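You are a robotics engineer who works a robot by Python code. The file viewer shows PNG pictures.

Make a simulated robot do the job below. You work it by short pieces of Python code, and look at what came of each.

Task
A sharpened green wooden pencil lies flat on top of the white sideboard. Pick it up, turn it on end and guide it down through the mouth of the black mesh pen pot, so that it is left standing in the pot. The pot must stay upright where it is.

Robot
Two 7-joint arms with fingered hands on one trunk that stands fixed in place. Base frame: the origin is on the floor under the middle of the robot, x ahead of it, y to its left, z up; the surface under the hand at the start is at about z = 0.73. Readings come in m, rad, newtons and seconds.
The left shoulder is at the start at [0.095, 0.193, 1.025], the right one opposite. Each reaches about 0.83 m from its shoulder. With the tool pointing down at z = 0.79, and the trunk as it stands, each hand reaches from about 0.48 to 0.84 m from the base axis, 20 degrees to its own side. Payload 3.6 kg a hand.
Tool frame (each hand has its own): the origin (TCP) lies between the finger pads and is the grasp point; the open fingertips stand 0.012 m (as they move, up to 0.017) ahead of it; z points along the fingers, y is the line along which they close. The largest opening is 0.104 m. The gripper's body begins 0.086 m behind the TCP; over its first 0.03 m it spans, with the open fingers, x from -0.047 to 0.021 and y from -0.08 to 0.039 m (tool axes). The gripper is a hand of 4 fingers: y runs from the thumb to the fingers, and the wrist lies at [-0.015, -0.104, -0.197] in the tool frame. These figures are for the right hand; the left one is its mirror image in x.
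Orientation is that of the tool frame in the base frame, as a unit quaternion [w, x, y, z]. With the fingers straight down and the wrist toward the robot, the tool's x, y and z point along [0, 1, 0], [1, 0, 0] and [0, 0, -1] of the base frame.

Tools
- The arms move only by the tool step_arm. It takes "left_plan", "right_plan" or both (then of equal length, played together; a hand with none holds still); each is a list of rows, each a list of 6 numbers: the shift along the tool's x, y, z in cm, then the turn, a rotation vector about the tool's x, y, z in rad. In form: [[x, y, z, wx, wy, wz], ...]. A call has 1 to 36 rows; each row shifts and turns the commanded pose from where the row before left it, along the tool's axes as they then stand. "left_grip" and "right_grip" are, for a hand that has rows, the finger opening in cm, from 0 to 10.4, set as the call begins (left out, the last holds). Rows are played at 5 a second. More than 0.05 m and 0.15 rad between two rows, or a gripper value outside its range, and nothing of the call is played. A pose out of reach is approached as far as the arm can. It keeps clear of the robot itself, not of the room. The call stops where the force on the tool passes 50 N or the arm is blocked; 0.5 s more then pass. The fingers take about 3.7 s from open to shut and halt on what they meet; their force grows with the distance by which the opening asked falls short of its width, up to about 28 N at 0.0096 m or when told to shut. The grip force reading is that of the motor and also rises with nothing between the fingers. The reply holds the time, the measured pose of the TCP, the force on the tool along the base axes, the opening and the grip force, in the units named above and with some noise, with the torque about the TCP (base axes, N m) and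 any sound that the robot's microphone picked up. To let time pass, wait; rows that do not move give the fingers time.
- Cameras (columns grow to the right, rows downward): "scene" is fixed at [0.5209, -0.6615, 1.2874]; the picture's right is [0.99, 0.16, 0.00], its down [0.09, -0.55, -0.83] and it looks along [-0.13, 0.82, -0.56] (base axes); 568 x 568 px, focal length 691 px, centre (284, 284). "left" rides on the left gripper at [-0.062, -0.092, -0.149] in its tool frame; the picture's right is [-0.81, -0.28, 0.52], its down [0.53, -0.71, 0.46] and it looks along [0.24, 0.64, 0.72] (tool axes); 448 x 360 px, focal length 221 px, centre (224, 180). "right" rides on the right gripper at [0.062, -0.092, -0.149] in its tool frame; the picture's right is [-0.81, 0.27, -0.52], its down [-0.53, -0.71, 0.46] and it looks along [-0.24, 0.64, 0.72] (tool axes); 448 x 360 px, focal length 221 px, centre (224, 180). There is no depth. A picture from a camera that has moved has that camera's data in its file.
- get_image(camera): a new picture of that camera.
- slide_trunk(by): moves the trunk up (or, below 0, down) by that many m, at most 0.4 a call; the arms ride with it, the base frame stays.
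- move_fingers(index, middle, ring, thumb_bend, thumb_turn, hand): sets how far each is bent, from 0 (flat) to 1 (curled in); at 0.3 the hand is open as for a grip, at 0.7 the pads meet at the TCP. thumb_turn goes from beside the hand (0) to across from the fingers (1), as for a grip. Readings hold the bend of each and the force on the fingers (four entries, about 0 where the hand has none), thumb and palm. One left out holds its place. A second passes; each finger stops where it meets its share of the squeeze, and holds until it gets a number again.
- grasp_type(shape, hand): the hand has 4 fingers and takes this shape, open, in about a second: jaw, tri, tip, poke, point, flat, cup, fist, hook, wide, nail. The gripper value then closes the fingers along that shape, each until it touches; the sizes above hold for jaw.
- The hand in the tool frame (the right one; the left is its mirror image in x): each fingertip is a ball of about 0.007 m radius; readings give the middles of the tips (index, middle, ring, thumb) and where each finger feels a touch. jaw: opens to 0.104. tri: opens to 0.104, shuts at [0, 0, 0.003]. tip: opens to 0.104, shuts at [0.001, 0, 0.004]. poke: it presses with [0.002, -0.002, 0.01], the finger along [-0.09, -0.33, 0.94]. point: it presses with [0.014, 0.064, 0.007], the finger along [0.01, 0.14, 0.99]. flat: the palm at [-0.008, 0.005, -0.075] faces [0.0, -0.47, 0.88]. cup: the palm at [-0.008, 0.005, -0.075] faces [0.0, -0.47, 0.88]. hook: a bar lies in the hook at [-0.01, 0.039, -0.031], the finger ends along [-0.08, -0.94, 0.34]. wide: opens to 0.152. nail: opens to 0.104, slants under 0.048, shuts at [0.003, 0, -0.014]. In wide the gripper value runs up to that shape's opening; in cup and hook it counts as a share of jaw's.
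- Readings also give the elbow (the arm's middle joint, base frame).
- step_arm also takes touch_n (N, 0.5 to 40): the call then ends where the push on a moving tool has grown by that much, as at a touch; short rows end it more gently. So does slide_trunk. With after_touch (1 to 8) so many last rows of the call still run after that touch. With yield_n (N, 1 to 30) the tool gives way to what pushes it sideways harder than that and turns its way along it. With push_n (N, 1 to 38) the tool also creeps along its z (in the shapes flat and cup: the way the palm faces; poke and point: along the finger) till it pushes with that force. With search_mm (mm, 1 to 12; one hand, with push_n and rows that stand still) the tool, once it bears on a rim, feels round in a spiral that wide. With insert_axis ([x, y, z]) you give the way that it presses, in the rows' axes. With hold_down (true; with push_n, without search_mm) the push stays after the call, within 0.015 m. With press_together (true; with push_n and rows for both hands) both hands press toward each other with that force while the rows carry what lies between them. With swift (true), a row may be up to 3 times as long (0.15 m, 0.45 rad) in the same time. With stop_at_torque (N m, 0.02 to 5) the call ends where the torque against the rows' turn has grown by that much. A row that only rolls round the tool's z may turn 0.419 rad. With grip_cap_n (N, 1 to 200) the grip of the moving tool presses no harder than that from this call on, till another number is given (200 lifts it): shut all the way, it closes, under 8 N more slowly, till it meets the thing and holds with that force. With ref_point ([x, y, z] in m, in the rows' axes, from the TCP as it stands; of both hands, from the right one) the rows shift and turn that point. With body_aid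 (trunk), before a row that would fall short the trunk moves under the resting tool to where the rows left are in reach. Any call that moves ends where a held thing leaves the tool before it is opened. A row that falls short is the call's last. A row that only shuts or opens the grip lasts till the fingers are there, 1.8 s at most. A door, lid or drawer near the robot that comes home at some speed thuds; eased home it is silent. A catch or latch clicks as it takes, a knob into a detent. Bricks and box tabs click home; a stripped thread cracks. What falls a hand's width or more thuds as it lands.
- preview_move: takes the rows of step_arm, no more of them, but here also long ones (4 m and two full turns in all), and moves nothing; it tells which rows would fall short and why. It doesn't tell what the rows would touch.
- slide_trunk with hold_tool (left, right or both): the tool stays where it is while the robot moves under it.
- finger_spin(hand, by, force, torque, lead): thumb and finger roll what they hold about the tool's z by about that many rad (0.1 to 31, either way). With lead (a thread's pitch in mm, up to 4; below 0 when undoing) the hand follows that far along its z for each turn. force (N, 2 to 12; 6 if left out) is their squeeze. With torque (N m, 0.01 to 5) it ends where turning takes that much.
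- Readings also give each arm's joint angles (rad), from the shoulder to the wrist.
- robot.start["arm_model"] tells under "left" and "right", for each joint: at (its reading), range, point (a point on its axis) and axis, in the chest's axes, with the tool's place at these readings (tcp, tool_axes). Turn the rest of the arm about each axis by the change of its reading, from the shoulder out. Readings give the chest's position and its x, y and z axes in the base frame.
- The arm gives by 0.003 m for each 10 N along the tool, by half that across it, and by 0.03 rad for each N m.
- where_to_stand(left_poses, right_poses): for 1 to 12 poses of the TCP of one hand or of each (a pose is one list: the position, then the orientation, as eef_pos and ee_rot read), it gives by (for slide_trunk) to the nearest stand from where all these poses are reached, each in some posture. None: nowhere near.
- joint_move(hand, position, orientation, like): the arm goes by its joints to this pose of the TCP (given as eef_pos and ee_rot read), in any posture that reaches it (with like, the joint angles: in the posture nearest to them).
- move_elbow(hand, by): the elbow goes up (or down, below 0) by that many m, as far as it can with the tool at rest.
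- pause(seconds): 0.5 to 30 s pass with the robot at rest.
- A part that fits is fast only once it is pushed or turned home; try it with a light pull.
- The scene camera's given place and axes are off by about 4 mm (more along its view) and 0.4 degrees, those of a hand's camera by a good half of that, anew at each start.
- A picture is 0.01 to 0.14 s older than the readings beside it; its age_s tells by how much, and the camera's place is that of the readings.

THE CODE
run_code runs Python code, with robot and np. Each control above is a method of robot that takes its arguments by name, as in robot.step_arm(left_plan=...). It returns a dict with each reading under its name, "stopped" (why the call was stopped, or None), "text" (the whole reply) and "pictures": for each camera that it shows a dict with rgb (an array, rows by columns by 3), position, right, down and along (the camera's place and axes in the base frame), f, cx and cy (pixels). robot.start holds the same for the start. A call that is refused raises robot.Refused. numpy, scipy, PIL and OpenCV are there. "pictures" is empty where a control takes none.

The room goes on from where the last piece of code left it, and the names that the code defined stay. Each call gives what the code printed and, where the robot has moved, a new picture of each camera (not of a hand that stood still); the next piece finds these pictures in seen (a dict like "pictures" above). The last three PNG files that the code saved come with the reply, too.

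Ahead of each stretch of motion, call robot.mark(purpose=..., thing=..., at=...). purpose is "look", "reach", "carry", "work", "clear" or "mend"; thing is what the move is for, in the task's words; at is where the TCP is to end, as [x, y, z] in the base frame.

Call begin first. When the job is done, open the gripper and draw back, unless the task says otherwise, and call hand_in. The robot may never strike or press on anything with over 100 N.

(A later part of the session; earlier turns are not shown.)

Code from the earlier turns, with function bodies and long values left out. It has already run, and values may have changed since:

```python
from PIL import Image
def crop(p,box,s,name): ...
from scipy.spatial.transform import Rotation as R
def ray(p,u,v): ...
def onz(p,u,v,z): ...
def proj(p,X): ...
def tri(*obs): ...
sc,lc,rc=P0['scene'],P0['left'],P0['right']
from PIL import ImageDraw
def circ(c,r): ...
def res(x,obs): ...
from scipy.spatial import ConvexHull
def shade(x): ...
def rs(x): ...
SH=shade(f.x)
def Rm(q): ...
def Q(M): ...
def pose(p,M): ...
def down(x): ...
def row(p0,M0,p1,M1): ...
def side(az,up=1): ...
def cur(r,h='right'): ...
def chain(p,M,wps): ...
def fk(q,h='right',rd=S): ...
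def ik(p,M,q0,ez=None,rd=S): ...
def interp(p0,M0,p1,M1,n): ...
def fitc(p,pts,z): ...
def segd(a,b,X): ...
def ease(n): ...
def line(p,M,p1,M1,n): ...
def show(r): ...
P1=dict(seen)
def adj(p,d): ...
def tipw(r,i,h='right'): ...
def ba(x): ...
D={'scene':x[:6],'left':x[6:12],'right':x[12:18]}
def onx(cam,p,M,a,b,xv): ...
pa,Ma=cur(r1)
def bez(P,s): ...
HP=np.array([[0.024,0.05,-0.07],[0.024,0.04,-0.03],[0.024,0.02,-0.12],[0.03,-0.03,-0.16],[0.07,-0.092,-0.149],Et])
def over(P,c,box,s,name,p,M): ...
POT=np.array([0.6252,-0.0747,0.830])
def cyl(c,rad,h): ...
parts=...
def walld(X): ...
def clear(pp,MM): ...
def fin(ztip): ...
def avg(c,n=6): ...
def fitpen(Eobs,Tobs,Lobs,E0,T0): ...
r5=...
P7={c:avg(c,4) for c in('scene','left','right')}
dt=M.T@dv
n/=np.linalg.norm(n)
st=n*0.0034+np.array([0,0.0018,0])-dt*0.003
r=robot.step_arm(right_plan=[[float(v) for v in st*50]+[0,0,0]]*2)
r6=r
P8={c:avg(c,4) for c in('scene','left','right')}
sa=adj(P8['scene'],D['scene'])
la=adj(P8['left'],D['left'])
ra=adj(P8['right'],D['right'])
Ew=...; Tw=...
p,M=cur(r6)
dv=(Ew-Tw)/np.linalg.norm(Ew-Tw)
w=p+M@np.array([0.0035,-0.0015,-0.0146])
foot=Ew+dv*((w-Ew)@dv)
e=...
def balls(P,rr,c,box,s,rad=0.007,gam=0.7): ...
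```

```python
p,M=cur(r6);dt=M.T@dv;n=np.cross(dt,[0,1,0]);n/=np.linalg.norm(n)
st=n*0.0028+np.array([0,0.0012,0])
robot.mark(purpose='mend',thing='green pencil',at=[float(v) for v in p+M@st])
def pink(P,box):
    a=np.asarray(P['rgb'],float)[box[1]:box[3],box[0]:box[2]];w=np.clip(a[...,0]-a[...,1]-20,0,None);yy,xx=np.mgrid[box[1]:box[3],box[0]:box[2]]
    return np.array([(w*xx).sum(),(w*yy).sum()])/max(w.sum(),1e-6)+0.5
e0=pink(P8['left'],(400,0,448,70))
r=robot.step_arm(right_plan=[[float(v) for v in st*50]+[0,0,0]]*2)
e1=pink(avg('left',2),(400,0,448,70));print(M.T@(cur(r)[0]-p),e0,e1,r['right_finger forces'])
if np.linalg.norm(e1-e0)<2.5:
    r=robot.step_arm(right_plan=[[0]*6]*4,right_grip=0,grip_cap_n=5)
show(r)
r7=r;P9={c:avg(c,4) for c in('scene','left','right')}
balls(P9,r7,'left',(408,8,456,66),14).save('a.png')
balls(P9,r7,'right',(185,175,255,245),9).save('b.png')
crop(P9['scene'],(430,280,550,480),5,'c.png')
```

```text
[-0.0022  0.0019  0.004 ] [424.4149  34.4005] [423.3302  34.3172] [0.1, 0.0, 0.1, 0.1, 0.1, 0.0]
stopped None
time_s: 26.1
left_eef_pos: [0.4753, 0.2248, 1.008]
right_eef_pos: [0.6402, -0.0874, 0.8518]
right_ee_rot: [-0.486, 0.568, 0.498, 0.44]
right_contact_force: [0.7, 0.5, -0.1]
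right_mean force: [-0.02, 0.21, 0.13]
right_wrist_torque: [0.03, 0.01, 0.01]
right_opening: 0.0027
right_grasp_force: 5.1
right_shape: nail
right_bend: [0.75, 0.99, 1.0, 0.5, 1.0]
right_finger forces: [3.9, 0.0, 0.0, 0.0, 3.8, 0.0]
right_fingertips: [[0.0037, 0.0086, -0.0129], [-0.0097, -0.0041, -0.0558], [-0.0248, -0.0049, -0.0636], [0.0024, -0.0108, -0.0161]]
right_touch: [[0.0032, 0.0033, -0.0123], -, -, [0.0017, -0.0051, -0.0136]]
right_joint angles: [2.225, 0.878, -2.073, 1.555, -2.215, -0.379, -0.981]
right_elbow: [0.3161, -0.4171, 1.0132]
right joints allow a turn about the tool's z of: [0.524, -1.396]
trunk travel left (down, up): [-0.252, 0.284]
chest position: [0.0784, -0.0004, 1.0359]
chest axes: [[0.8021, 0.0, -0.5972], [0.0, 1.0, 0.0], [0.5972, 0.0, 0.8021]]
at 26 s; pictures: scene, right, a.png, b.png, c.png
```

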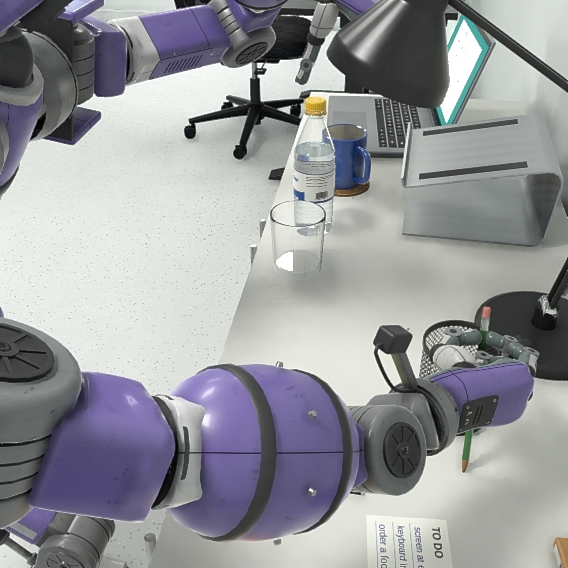

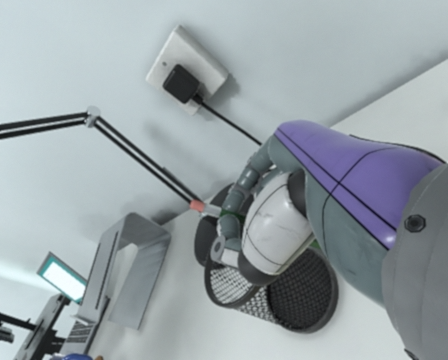

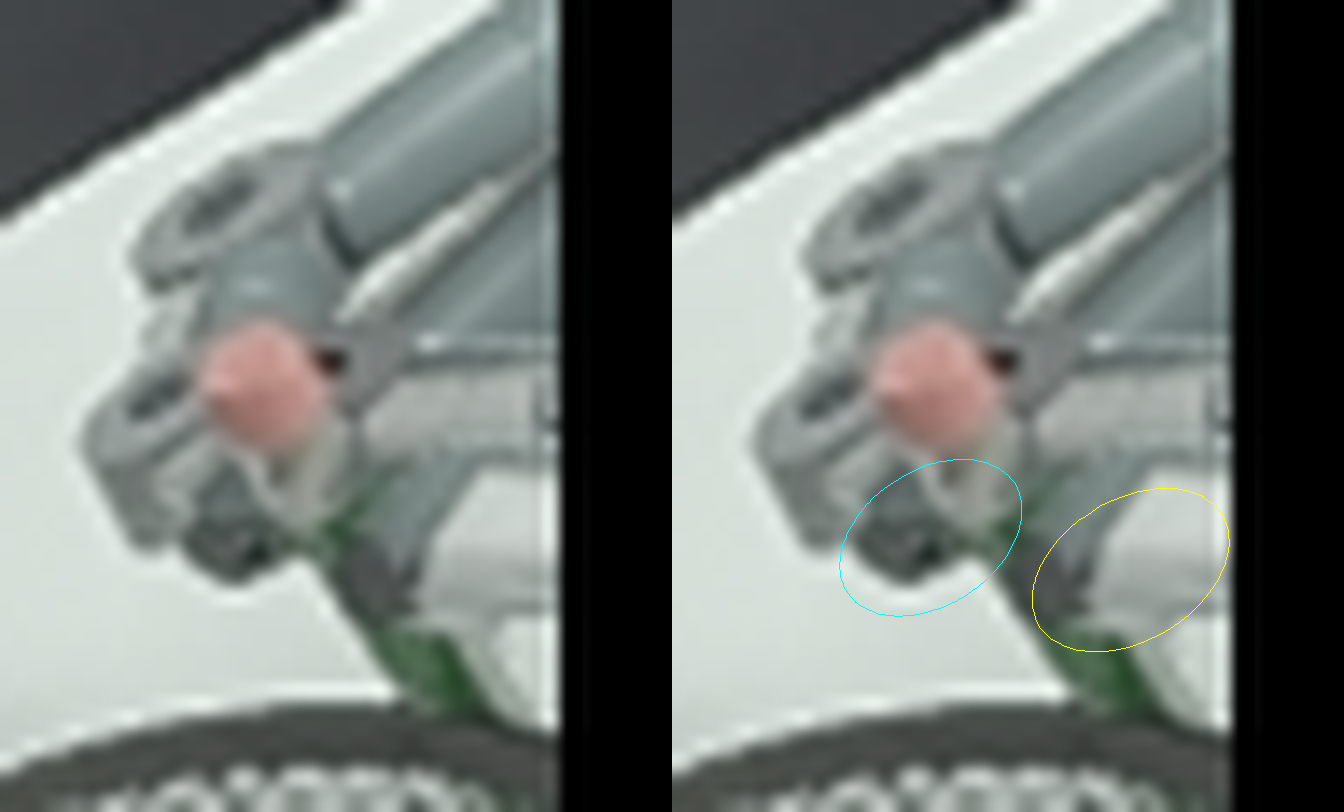

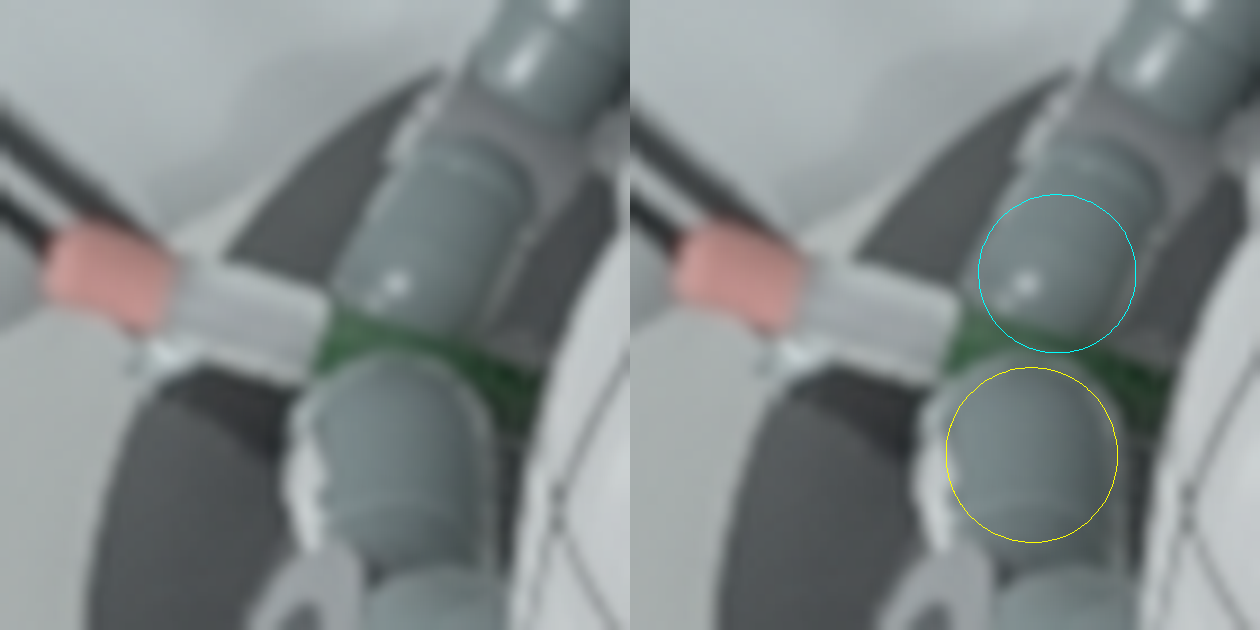

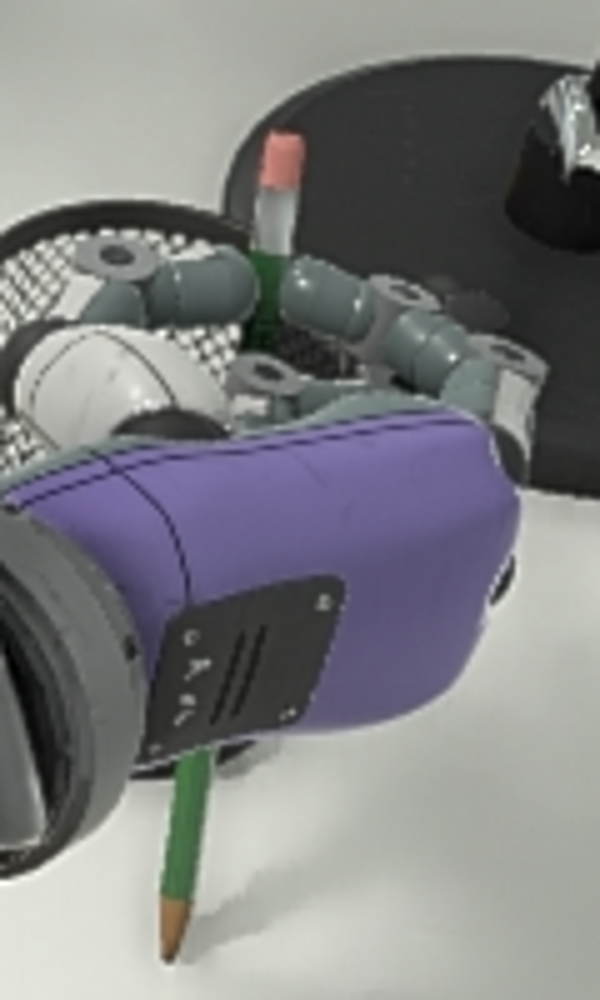

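```python
sa=adj(P9['scene'],D['scene']);la=adj(P9['left'],D['left']);ra=adj(P9['right'],D['right'])
Ew,Tw,e=fitpen([(sa,430+286/5,280+138/5),(la,408+250/14,8+372/14),(ra,185+60/9,175+260/9)],[(sa,430+170/5,280+967/5)],
 [(la,408+452/14,8+695/14),(ra,185+520/9,175+392/9),(sa,430+194/5,280+765/5),(sa,430+263/5,280+340/5)],Ew,Tw)
p,M=cur(r7);dv=(Ew-Tw)/np.linalg.norm(Ew-Tw);Et,Tt=M.T@(Ew-p),M.T@(Tw-p)
w=p+M@np.array([0.003,-0.001,-0.0145]);foot=Ew+dv*((w-Ew)@dv);print(Ew,Tw,e,'\naxis from pinch middle',M.T@(foot-w),np.linalg.norm(foot-Ew),M.T@dv)
dn=np.array([0,np.sin(np.radians(5)),np.cos(np.radians(5))])
ax=np.cross(dv,dn);rvw=ax/np.linalg.norm(ax)*np.arccos(dv@dn);Mf=R.from_rotvec(rvw).as_matrix()@M
from scipy.interpolate import CubicSpline
K=np.array([Tw,Tw+[-0.001,0.003,0.05],[0.630,-0.143,0.833],[0.628,-0.112,0.857],[POT[0],-0.079,0.840],[POT[0],-0.070,0.790]])
ts=np.r_[0,np.cumsum(np.linalg.norm(np.diff(K,axis=0),axis=1)**0.5)];ts/=ts[-1];cs=CubicSpline(ts,K,bc_type='natural')
wps=[]
N=20;v=np.minimum(1,np.minimum(np.arange(1,N+1)-0.5,N+0.5-np.arange(1,N+1))/4);ss=np.cumsum(v)/v.sum()
for s in ss:
    a=min(1,s/ts[4]);a=a*a*(3-2*a);MM=R.from_rotvec(rvw*a).as_matrix()@M;wps.append((cs(s)-MM@Tt,MM))
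for pp,MM in wps:
    c=clear(pp,MM);print(np.round(pp,3),np.round(pp+MM@Tt,3),c['pencil'],min(v_ for k,v_ in c.items() if k!='pencil'),round(np.linalg.norm((pp+HP@MM.T)[:,None]-SH[None],axis=2).min(),3))
pf=np.array([POT[0],POT[1]+0.013,0.731])-Mf@Tt;print(pf,clear(pf,Mf))
rows=chain(p,M,wps);print(robot.preview_move(right_plan=rows+chain(wps[-1][0],Mf,[(pf,Mf)]))['text'])
```

```text
[ 0.6399 -0.0879  0.8864] [ 0.6346 -0.1615  0.7278] [ 0.3  1.   0.5  0.4 -1.3 -1.9 -0.7  1.2 -0.8 -0.7  1.  -1.5 -0.7] 
axis from pinch middle [ 0.     -0.0004 -0.0002] 0.03239162724609632 [ 0.9532 -0.0869  0.2896]
[ 0.64  -0.087  0.854] [ 0.635 -0.161  0.73 ] -2.8 9.1 0.201
[ 0.64  -0.087  0.859] [ 0.635 -0.161  0.735] -0.6 9.3 0.198
[ 0.64  -0.088  0.869] [ 0.635 -0.161  0.744] 3.2 13.2 0.192
[ 0.64  -0.089  0.883] [ 0.634 -0.16   0.757] 9.1 22.2 0.186
[ 0.639 -0.091  0.9  ] [ 0.634 -0.159  0.773] 15.5 36.8 0.179
[ 0.638 -0.093  0.919] [ 0.633 -0.157  0.789] 21.1 53.1 0.174
[ 0.636 -0.095  0.937] [ 0.632 -0.154  0.805] 24.8 69.9 0.17
[ 0.635 -0.095  0.955] [ 0.631 -0.149  0.821] 25.6 84.2 0.166
[ 0.633 -0.094  0.971] [ 0.63  -0.142  0.835] 22.7 95.4 0.162
[ 0.632 -0.09   0.985] [ 0.629 -0.133  0.846] 19.8 104.3 0.158
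[ 0.631 -0.084  0.994] [ 0.629 -0.122  0.854] 20.8 109.7 0.154
[ 0.63  -0.076  0.998] [ 0.628 -0.109  0.857] 23.0 110.5 0.147
[ 0.628 -0.067  0.996] [ 0.627 -0.097  0.854] 25.6 105.4 0.14
[ 0.627 -0.057  0.989] [ 0.626 -0.085  0.847] 29.0 95.3 0.133
[ 0.626 -0.049  0.978] [ 0.625 -0.077  0.836] 33.0 82.8 0.128
[ 0.626 -0.045  0.964] [ 0.625 -0.072  0.822] 31.0 68.5 0.127
[ 0.626 -0.043  0.95 ] [ 0.625 -0.071  0.809] 28.2 54.9 0.131
[ 0.626 -0.043  0.94 ] [ 0.625 -0.07   0.798] 26.9 44.8 0.134
[ 0.627 -0.043  0.934] [ 0.625 -0.07   0.792] 26.3 38.6 0.136
[ 0.627 -0.043  0.932] [ 0.625 -0.07   0.79 ] 26.1 36.6 0.137
[ 0.6265 -0.0342  0.8729] {'rPIP': 7.1, 'rmid': 18.8, 'rDIP': 22.2, 'mPIP': 13.7, 'mmid': 23.5, 'mDIP': 28.3, 'palm': -0.8, 'thumb': 33.9, 'thenar': 15.7, 'pencil': 12.7}
every row is in reach
right fingertips at the last pose, as now bent (base frame): [[0.634, -0.048, 0.875], [0.621, -0.088, 0.854], [0.618, -0.092, 0.837], [0.615, -0.051, 0.874]]
at 26 s; pictures: scene
```

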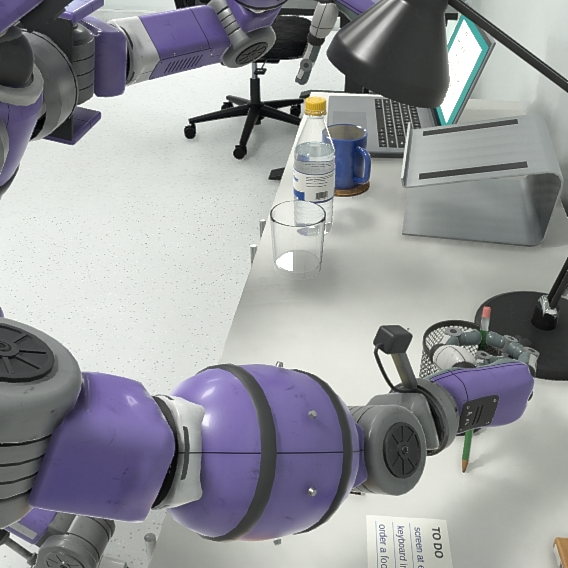

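```python
for a,b in[(330,70),(365,130),(400,165),(440,172)]:print('palm edge',[onx(adj(sc,D['scene']),pa,Ma,190+a/6,230+b/6,xv) for xv in(-0.04,-0.047)])
print('ring MCP',onx(adj(sc,D['scene']),pa,Ma,190+480/6,230+165/6,-0.028))
parts.update({'rprox':cyl((-0.028,0.027,-0.05),0.008,0.008),'rtip':cyl((-0.025,-0.006,-0.058),0.007,0.007),'rdist':cyl((-0.025,-0.005,-0.049),0.007,0.007),
 'palm2':cyl((-0.03,0.008,-0.085),0.015,0.017),'palm3':cyl((-0.03,-0.012,-0.10),0.018,0.017)})
p,M=cur(r7)
def Mfor(lx,ly):
    dn=np.array([np.tan(np.radians(lx)),np.tan(np.radians(ly)),1]);dn/=np.linalg.norm(dn)
    ax=np.cross(dv,dn);rvw=ax/np.linalg.norm(ax)*np.arccos(dv@dn);return R.from_rotvec(rvw).as_matrix()@M,rvw
out=[]
for lx in(-8,-4,0,4,8,12):
  for ly in(4,7,10,13):
    MM,_=Mfor(lx,ly);best=None
    for ox in np.arange(-0.024,0.025,0.006):
      for oy in np.arange(-0.024,0.025,0.006):
        if np.hypot(ox,oy)>0.026:continue
        pp=np.array([POT[0]+ox,POT[1]+oy,0.734])-MM@Tt;c=clear(pp,MM);pen=c.pop('pencil');m=min(c.values())
        if pen>6 and(best is None or m>best[0]):best=(m,min(c,key=c.get),pen,round(float(ox),3),round(float(oy),3),round(float((pp+MM@[-0.015,-0.104,-0.197])[2]),3))
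    print(lx,ly,best)
```

```text
palm edge [array([-0.04  , -0.0086, -0.0881]), array([-0.047 ,  0.0003, -0.0949])]
palm edge [array([-0.04  ,  0.002 , -0.0789]), array([-0.047 ,  0.0107, -0.0858])]
palm edge [array([-0.04  ,  0.0127, -0.0757]), array([-0.047 ,  0.0213, -0.0826])]
palm edge [array([-0.04  ,  0.025 , -0.0798]), array([-0.047 ,  0.0334, -0.0866])]
ring MCP [-0.028   0.0231 -0.0755]
-8 4 (-0.2, 'rprox', 8.3, -0.006, -0.024, 0.813)
-8 7 (-0.6, 'palm', 16.3, -0.0, -0.018, 0.821)
-8 10 (-0.2, 'palm', 16.3, -0.0, -0.018, 0.83)
-8 13 (-0.8, 'palm2', 8.2, -0.0, -0.0, 0.838)
-4 4 (-0.0, 'rprox', 9.6, 0.006, -0.024, 0.82)
-4 7 (-0.2, 'rprox', 8.8, 0.018, -0.018, 0.828)
-4 10 (-0.1, 'palm', 15.3, -0.006, -0.018, 0.837)
-4 13 (-0.8, 'palm', 9.6, 0.006, -0.024, 0.845)
0 4 (-0.3, 'rPIP', 8.8, 0.018, -0.018, 0.827)
0 7 (-0.5, 'rPIP', 9.6, 0.024, -0.006, 0.836)
0 10 (-0.3, 'palm', 12.7, -0.012, -0.018, 0.844)
0 13 (-0.8, 'palm3', 10.1, 0.018, -0.006, 0.852)
4 4 (0.1, 'rPIP', 7.2, 0.018, -0.018, 0.834)
4 7 (-0.6, 'rPIP', 8.8, 0.018, -0.018, 0.843)
4 10 (-0.4, 'palm', 12.7, -0.012, -0.018, 0.851)
4 13 (-0.8, 'palm2', 6.3, -0.024, -0.0, 0.859)
8 4 (-0.6, 'rPIP', 14.1, 0.006, -0.012, 0.841)
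8 7 (-0.8, 'palm', 9.6, -0.024, 0.006, 0.85)
8 10 (-0.4, 'palm', 8.8, -0.018, -0.018, 0.857)
8 13 (-0.7, 'palm', 10.7, -0.006, -0.0, 0.865)
12 4 (-1.0, 'rprox', 8.8, -0.018, -0.018, 0.848)
12 7 (-0.7, 'palm', 13.7, -0.0, -0.012, 0.856)
12 10 (-1.0, 'rprox', 17.3, -0.012, -0.012, 0.864)
12 13 (-0.9, 'palm', 12.7, -0.018, -0.012, 0.871)
at 26 s; pictures: none, as the robot has not moved
```

```python
parts.update({'rprox':cyl((-0.028,0.022,-0.05),0.007,0.008),'rprox2':cyl((-0.028,0.023,-0.062),0.007,0.008),'rMCP':cyl((-0.028,0.023,-0.0755),0.009,0.01),
 'palm':cyl((-0.03,0.02,-0.092),0.015,0.017),'palm2':cyl((-0.03,0.005,-0.10),0.015,0.017),'palm3':cyl((-0.03,-0.015,-0.112),0.018,0.017)})
for lx,ly in((2,6),(3,8),(3,10)):
  MM,_=Mfor(lx,ly)
  for ox,oy in((0,-0.005),(0,-0.012),(0,-0.018),(-0.008,-0.015)):
    pp=np.array([POT[0]+ox,POT[1]+oy,0.742])-MM@Tt;c=clear(pp,MM)
    print(lx,ly,ox,oy,sorted(c.items(),key=lambda t:t[1])[:4],(pp+MM@[-0.015,-0.104,-0.197])[2].round(3))
```

```text
2 6 0 -0.005 [('rMCP', 0.6), ('rprox2', 2.6), ('palm', 3.6), ('rprox', 5.7)] 0.844
2 6 0 -0.012 [('rprox2', 4.0), ('rprox', 4.1), ('rMCP', 4.5), ('rPIP', 9.6)] 0.844
2 6 0 -0.018 [('rprox', 5.1), ('rprox2', 5.1), ('rPIP', 7.6), ('rMCP', 9.9)] 0.844
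2 6 -0.008 -0.015 [('rprox2', 3.6), ('rprox', 4.4), ('rMCP', 4.5), ('rtip', 10.1)] 0.844
3 8 0 -0.005 [('rMCP', 0.8), ('palm', 1.4), ('rprox2', 2.8), ('palm2', 5.8)] 0.852
3 8 0 -0.012 [('rMCP', 3.0), ('rprox2', 3.9), ('rprox', 4.3), ('palm', 8.0)] 0.852
3 8 0 -0.018 [('rprox2', 4.8), ('rprox', 4.9), ('rPIP', 7.4), ('rMCP', 7.8)] 0.852
3 8 -0.008 -0.015 [('rMCP', 2.7), ('rprox2', 3.4), ('rprox', 5.4), ('palm', 9.0)] 0.852
3 10 0 -0.005 [('palm', -1.2), ('rMCP', 1.2), ('palm2', 3.0), ('rprox2', 3.2)] 0.857
3 10 0 -0.012 [('rMCP', 2.3), ('rprox2', 4.0), ('palm', 5.3), ('rprox', 5.3)] 0.857
3 10 0 -0.018 [('rprox', 4.8), ('rprox2', 4.8), ('rMCP', 5.6), ('rPIP', 8.3)] 0.857
3 10 -0.008 -0.015 [('rMCP', 2.0), ('rprox2', 3.5), ('palm', 6.2), ('rprox', 7.5)] 0.857
at 26 s; pictures: none, as the robot has not moved
```

```python
Mf,rvw=Mfor(2,7);dn=Mf@(Et-Tt);dn/=np.linalg.norm(dn)
tipf=np.array([POT[0],POT[1]-0.018,0.742]);along=lambda z:tipf+dn*(z-tipf[2])/dn[2]
K=np.array([Tw,Tw+[-0.001,0.002,0.05],[0.631,-0.145,0.833],[0.629,-0.114,0.857],along(0.840)+[0,-0.002,0],along(0.788)])
ts=np.r_[0,np.cumsum(np.linalg.norm(np.diff(K,axis=0),axis=1)**0.5)];ts/=ts[-1];cs=CubicSpline(ts,K,bc_type='natural')
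N=22;v=np.minimum(1,np.minimum(np.arange(1,N+1)-0.5,N+0.5-np.arange(1,N+1))/4);ss=np.cumsum(v)/v.sum();wps=[]
for s in ss:
    a=min(1,s/ts[4]);a=a*a*(3-2*a);MM=R.from_rotvec(rvw*a).as_matrix()@M;wps.append((cs(s)-MM@Tt,MM))
print([clear(*w)['pencil'] for w in wps],[min(v_ for k,v_ in clear(*w).items() if k!='pencil') for w in wps])
rows=chain(p,M,wps);pf=tipf-Mf@Tt
pv=robot.preview_move(right_plan=rows+chain(wps[-1][0],Mf,[(pf,Mf)]));print(pv['text'])
if pv['text'].startswith('every row'):
    robot.mark(purpose='carry',thing='green pencil into the black mesh pen pot',at=[float(v) for v in pf])
    r=robot.step_arm(right_plan=rows);show(r)
    r8=r;P10={c:avg(c,2) for c in('scene','left','right')};p,M=cur(r8)
    over(P10,'right',(150,140,400,360),4,'a.png',p,M)
    over(P10,'left',(368,0,448,150),7,'b.png',p,M)
    over(P10,'scene',(380,220,560,460),4,'c.png',p,M)
```

```text
[-2.7, -1.0, 2.6, 7.9, 13.9, 19.5, 24.0, 26.7, 26.9, 24.2, 21.5, 21.5, 22.5, 23.7, 25.5, 27.3, 28.2, 28.2, 26.2, 23.9, 22.4, 21.8] [9.0, 9.3, 12.5, 19.6, 31.7, 45.6, 60.4, 75.1, 89.0, 101.5, 110.6, 113.4, 112.8, 108.3, 100.7, 90.6, 79.0, 66.1, 54.2, 45.5, 40.3, 38.7]
every row is in reach
right fingertips at the last pose, as now bent (base frame): [[0.639, -0.074, 0.884], [0.625, -0.114, 0.866], [0.622, -0.119, 0.849], [0.62, -0.076, 0.884]]
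stopped None
time_s: 31.0
left_eef_pos: [0.4754, 0.2248, 1.0079]
right_eef_pos: [0.6329, -0.0554, 0.9307]
right_ee_rot: [0.567, -0.488, -0.421, -0.512]
right_contact_force: [-0.3, 0.8, 0.6]
right_wrist_torque: [0.01, 0.01, 0.01]
right_opening: 0.0027
right_grasp_force: 5.2
right_shape: nail
right_bend: [0.75, 1.0, 1.0, 0.5, 1.0]
right_finger forces: [4.0, 0.1, 0.0, 0.0, 4.0, 0.0]
right_fingertips: [[0.0043, 0.0072, -0.0126], [-0.0091, -0.0025, -0.0566], [-0.0248, -0.0049, -0.0636], [0.0024, -0.0108, -0.0161]]
right_touch: [[0.0025, 0.0026, -0.0139], -, -, [0.0034, -0.0047, -0.0143]]
right_joint angles: [2.136, 0.887, -1.881, 1.656, -1.925, -0.436, -1.117]
right_elbow: [0.3144, -0.4169, 0.9999]
right joints allow a turn about the tool's z of: [2.094, -1.745]
trunk travel left (down, up): [-0.252, 0.284]
chest position: [0.0784, -0.0004, 1.0362]
chest axes: [[0.8022, 0.0, -0.597], [0.0, 1.0, 0.0], [0.597, 0.0, 0.8022]]
at 31 s; pictures: scene, right, a.png, b.png, c.png
```

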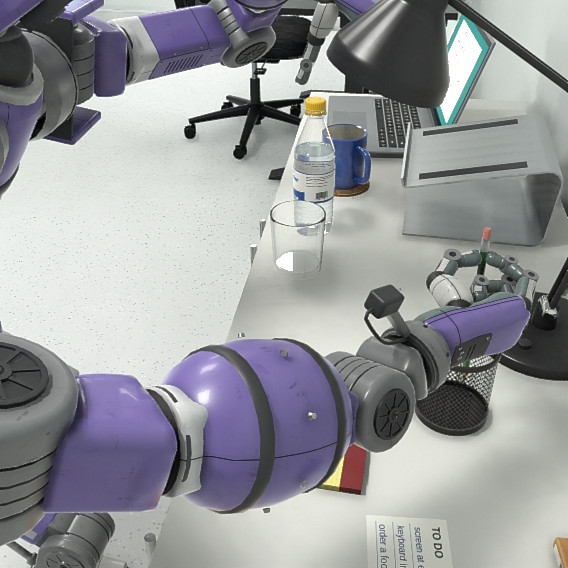

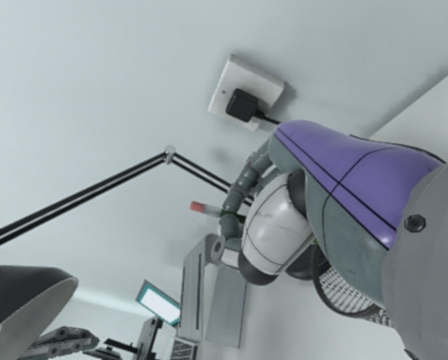

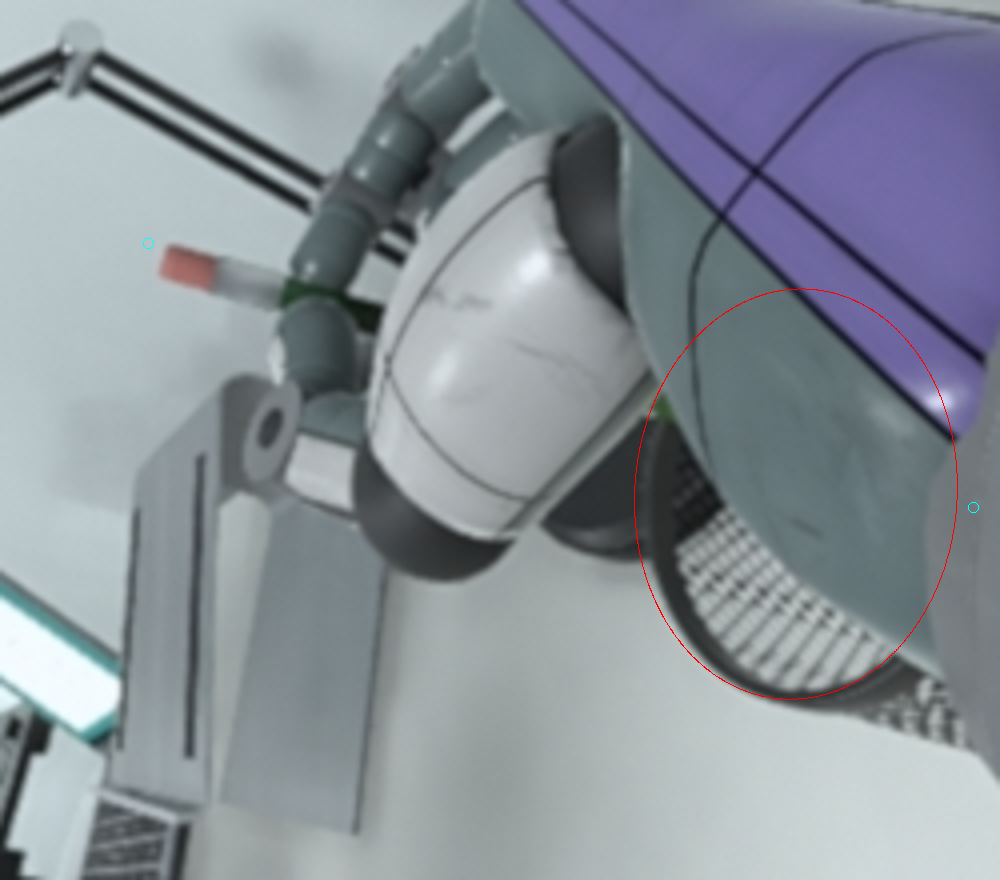

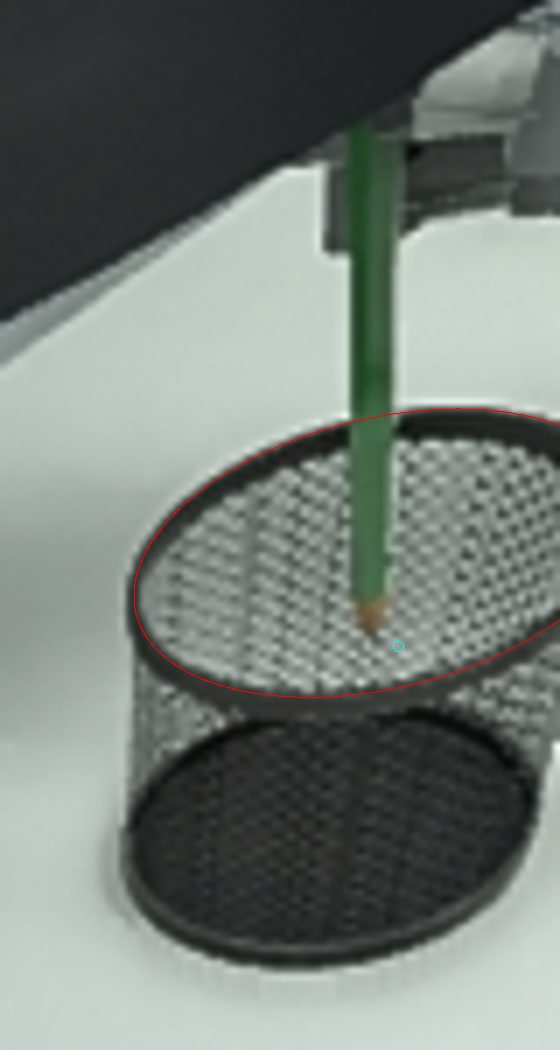

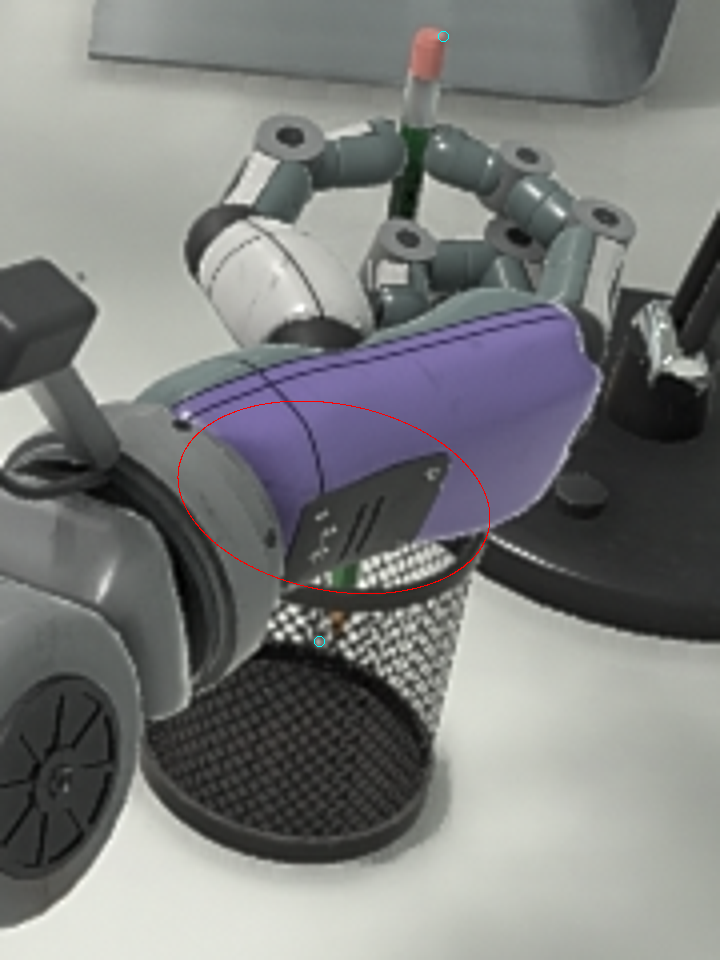

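```python
sa=adj(P10['scene'],D['scene']);la=adj(P10['left'],D['left']);ra=adj(P10['right'],D['right'])
p,M=cur(r8)
Ew,Tw,e=fitpen([(sa,380+429/4,220+34/4),(ra,150+166/4,140+260/4)],[(la,368+370/7,648/7)],
 [(la,368+373/7,300/7),(la,368+370/7,560/7),(sa,380+346/4,220+575/4),(sa,380+405/4,220+205/4)],p+M@Et,p+M@Tt)
Et,Tt=M.T@(Ew-p),M.T@(Tw-p);print(Ew,Tw,e)
pf2=pf+[0,-0.001,0];c=clear(pf2,M);print(pf2+M@Tt,sorted(c.items(),key=lambda t:t[1])[:4],c['pencil'])
r=robot.step_arm(right_plan=chain(p,M,line(p,M,pf2,M,7)));show(r)
r9=r;P11={c:avg(c,2) for c in('scene','left','right')};p,M=cur(r9)
over(P11,'left',(368,0,448,150),7,'b.png',p,M)
over(P11,'scene',(380,260,560,460),4,'c.png',p,M)
```

```text
[ 0.6307 -0.0642  0.9604] [ 0.6312 -0.0864  0.7866] [ 1.   2.6 -2.3  0.9  0.3  0.8 -0.4  0.4  0.3  0.4 -0.2]
[ 0.6299 -0.0923  0.7387] [('rprox2', 5.3), ('rprox', 5.4), ('rPIP', 7.8), ('rMCP', 9.6)] 16.1
stopped None
time_s: 32.8
left_eef_pos: [0.4753, 0.2248, 1.0081]
right_eef_pos: [0.6321, -0.0609, 0.8817]
right_ee_rot: [0.567, -0.489, -0.421, -0.512]
right_contact_force: [-0.1, -0.5, -1.3]
right_wrist_torque: [0.03, -0.01, 0.01]
right_opening: 0.0027
right_grasp_force: 5.5
right_shape: nail
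right_bend: [0.75, 1.0, 1.0, 0.5, 1.0]
right_finger forces: [3.8, 0.0, 0.1, 0.1, 3.7, 0.0]
right_fingertips: [[0.0043, 0.0072, -0.0126], [-0.0091, -0.0025, -0.0566], [-0.0248, -0.0049, -0.0636], [0.0044, -0.0107, -0.015]]
right_touch: [[0.0045, 0.0017, -0.0123], -, -, [0.0033, -0.0048, -0.0139]]
right_joint angles: [2.04, 0.855, -1.901, 1.574, -1.97, -0.532, -1.124]
right_elbow: [0.3164, -0.4109, 0.9796]
right joints allow a turn about the tool's z of: [2.094, -1.396]
trunk travel left (down, up): [-0.252, 0.284]
chest position: [0.0783, -0.0004, 1.0362]
chest axes: [[0.8023, 0.0, -0.5969], [0.0, 1.0, 0.0], [0.5969, 0.0, 0.8023]]
at 33 s; pictures: scene, right, b.png, c.png
```

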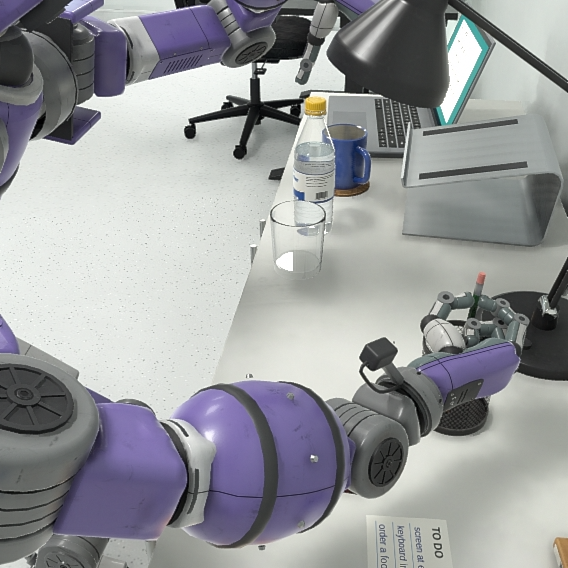

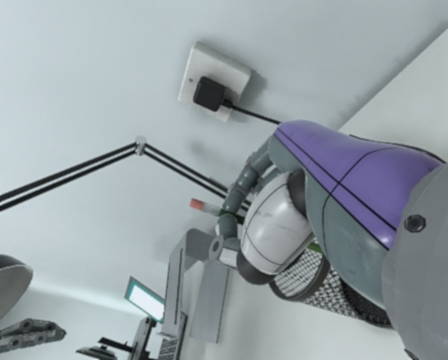

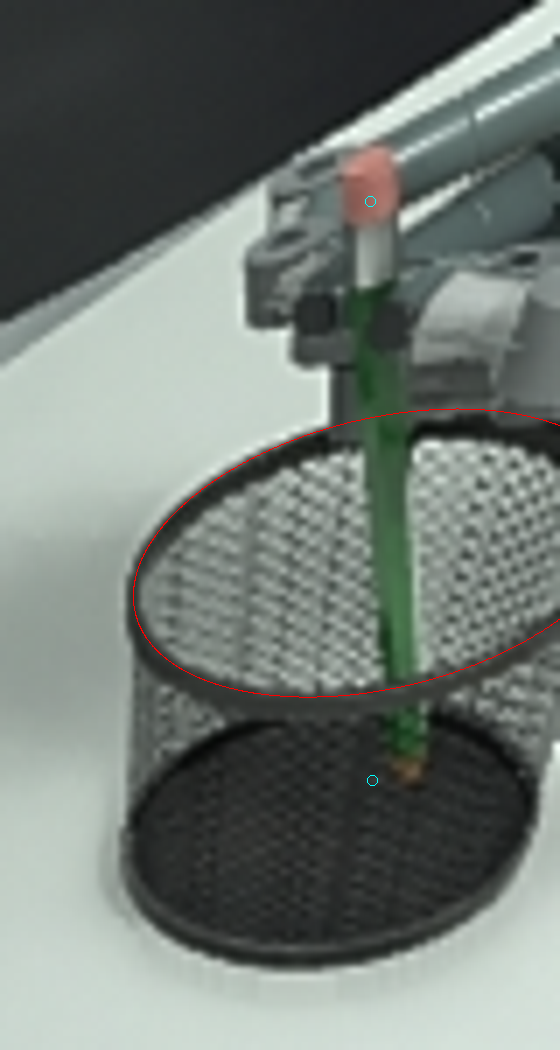

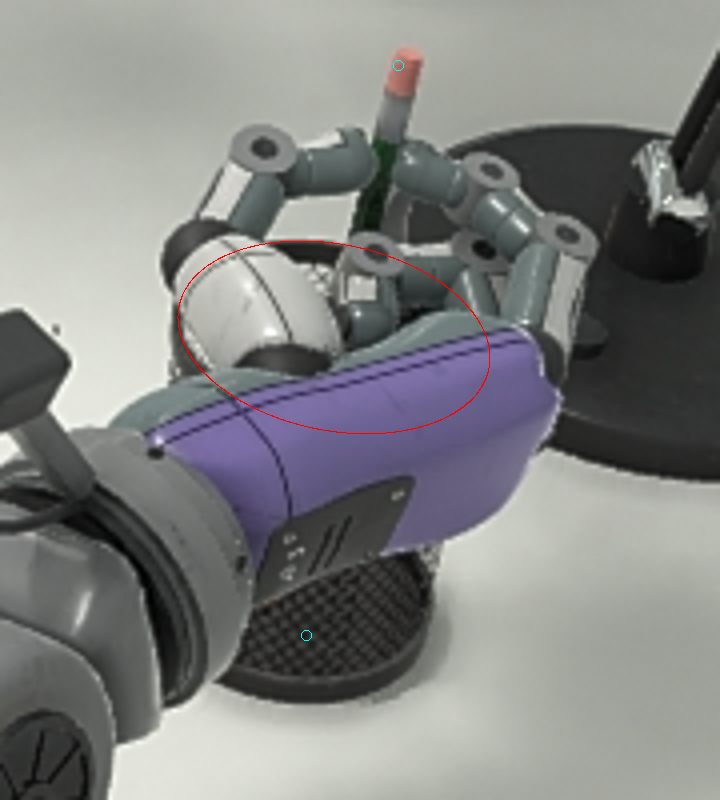

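```python
p,M=cur(r9);back=p+np.array([-0.03,-0.10,0.10])
robot.mark(purpose='clear',thing='green pencil',at=[float(v) for v in back])
r=robot.step_arm(right_plan=[[0]*6]*2,right_grip=3.2);show(r)
r10=r;P12={c:avg(c,2) for c in('scene','left')}
crop(P12['left'],(348,0,448,150),6,'b.png');crop(P12['scene'],(380,240,560,460),4,'c.png')
```

```text
stopped None
time_s: 34.3
left_eef_pos: [0.4753, 0.2248, 1.008]
right_eef_pos: [0.6322, -0.0613, 0.8821]
right_ee_rot: [0.567, -0.489, -0.421, -0.512]
right_contact_force: [-1.0, -0.2, -0.3]
right_mean force: [0.05, 0.05, -0.08]
right_wrist_torque: [-0.02, 0.01, 0.02]
right_opening: 0.0321
right_grasp_force: 0.0
right_shape: nail
right_bend: [0.69, 0.93, 0.95, 0.5, 1.0]
right_finger forces: [0.0, 0.1, 0.1, 0.1, 0.0, 0.0]
right_fingertips: [[0.0027, 0.0242, -0.0133], [-0.0096, -0.0042, -0.0487], [-0.0248, -0.0073, -0.0558], [0.002, -0.0238, -0.0151]]
right_joint angles: [2.04, 0.855, -1.901, 1.574, -1.972, -0.532, -1.122]
right_elbow: [0.3164, -0.4109, 0.9796]
right joints allow a turn about the tool's z of: [2.094, -1.396]
trunk travel left (down, up): [-0.252, 0.284]
chest position: [0.0783, -0.0004, 1.0362]
chest axes: [[0.8023, 0.0, -0.597], [0.0, 1.0, 0.0], [0.597, 0.0, 0.8023]]
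at 34 s; pictures: scene, right, b.png, c.png
```

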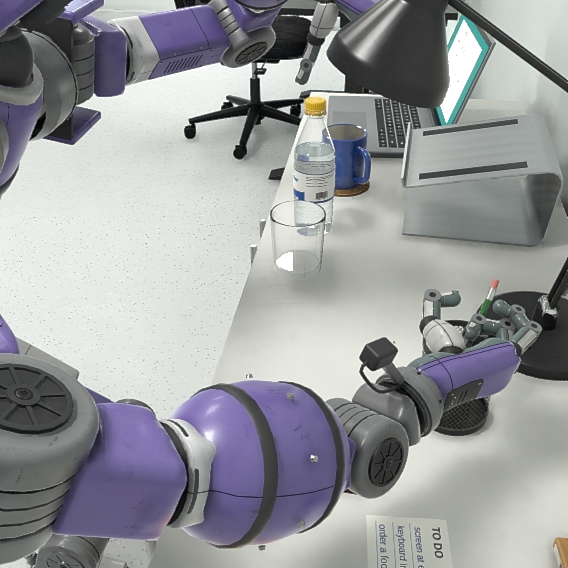

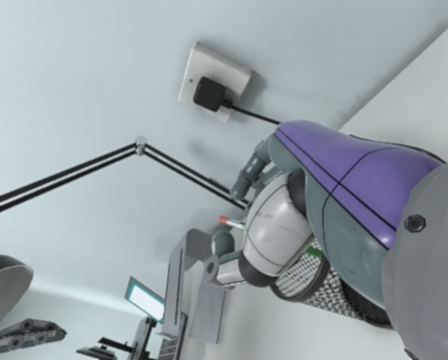

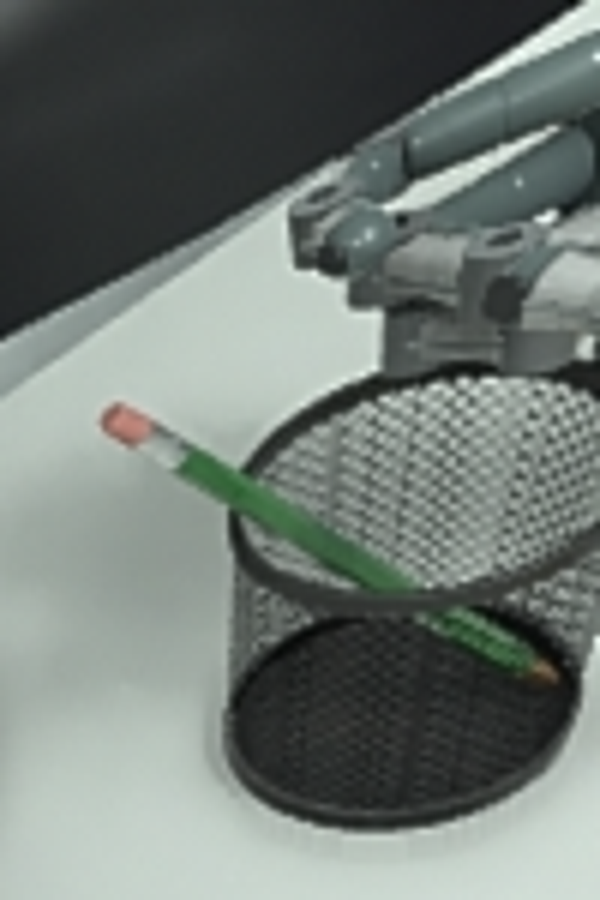

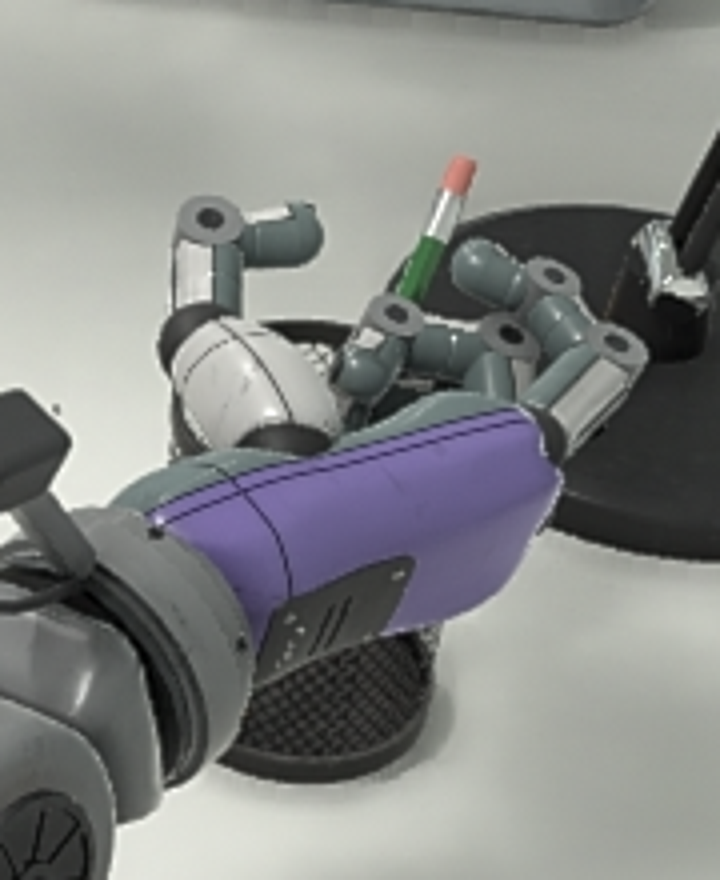

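```python
p,M=cur(r10);back=p+np.array([-0.06,-0.10,0.14])
B=[p,p+[0,-0.008,0.06],back+[0.025,0.04,-0.03],back]
wps=[(bez(B,s),M) for s in ease(13)]
print([min(v_ for k,v_ in clear(*w).items() if k!='pencil') for w in wps])
rows=chain(p,M,wps);pv=robot.preview_move(right_plan=rows);print(pv['text'])
if pv['text'].startswith('every row'):
    robot.mark(purpose='clear',thing='green pencil',at=[float(v) for v in back])
    r=robot.step_arm(right_plan=rows,right_grip=10.4);show(r)
    P13={c:avg(c,2) for c in('scene','left')}
    def pair(a,b,box,s,name):
        ims=[Image.fromarray(np.asarray(q['rgb']).astype(np.uint8)).crop(box) for q in(a,b)]
        o=Image.new('RGB',(ims[0].width*2,ims[0].height));o.paste(ims[0],(0,0));o.paste(ims[1],(ims[0].width,0));o.resize((o.width*s,o.height*s),Image.BICUBIC).save(name)
    pair(lc,P13['left'],(250,30,448,360),3,'a.png');pair(P1['scene'],P13['scene'],(400,260,568,450),3,'b.png')
```

```text
[7.4, 15.0, 24.7, 38.4, 56.7, 77.6, 97.7, 115.9, 132.4, 146.2, 156.4, 162.6, 164.6]
every row is in reach
right fingertips at the last pose, as now bent (base frame): [[0.595, -0.175, 1.018], [0.565, -0.206, 1.005], [0.56, -0.211, 0.989], [0.547, -0.176, 1.024]]
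stopped None
time_s: 37.4
left_eef_pos: [0.4753, 0.2248, 1.008]
right_eef_pos: [0.5716, -0.1599, 1.0208]
right_ee_rot: [0.567, -0.488, -0.421, -0.513]
right_contact_force: [0.3, -0.1, -0.4]
right_wrist_torque: [-0.01, 0.0, -0.01]
right_opening: 0.0986
right_grasp_force: 0.0
right_shape: nail
right_bend: [0.3, 0.93, 0.95, 0.34, 0.97]
right_finger forces: [0.1, 0.1, 0.0, 0.0, 0.0, 0.0]
right_fingertips: [[0.0003, 0.0586, 0.0024], [-0.0096, -0.0042, -0.0487], [-0.0248, -0.0073, -0.0558], [0.0007, -0.0599, 0.001]]
right_joint angles: [2.583, 1.262, -2.143, 1.885, -2.367, -0.435, -0.562]
right_elbow: [0.2108, -0.4832, 1.0546]
right joints allow a turn about the tool's z of: [0.349, -2.443]
trunk travel left (down, up): [-0.252, 0.284]
chest position: [0.0799, -0.0003, 1.0374]
chest axes: [[0.8027, 0.0, -0.5964], [0.0, 1.0, 0.0], [0.5964, 0.0, 0.8027]]
at 37 s; pictures: scene, right, a.png, b.png
```

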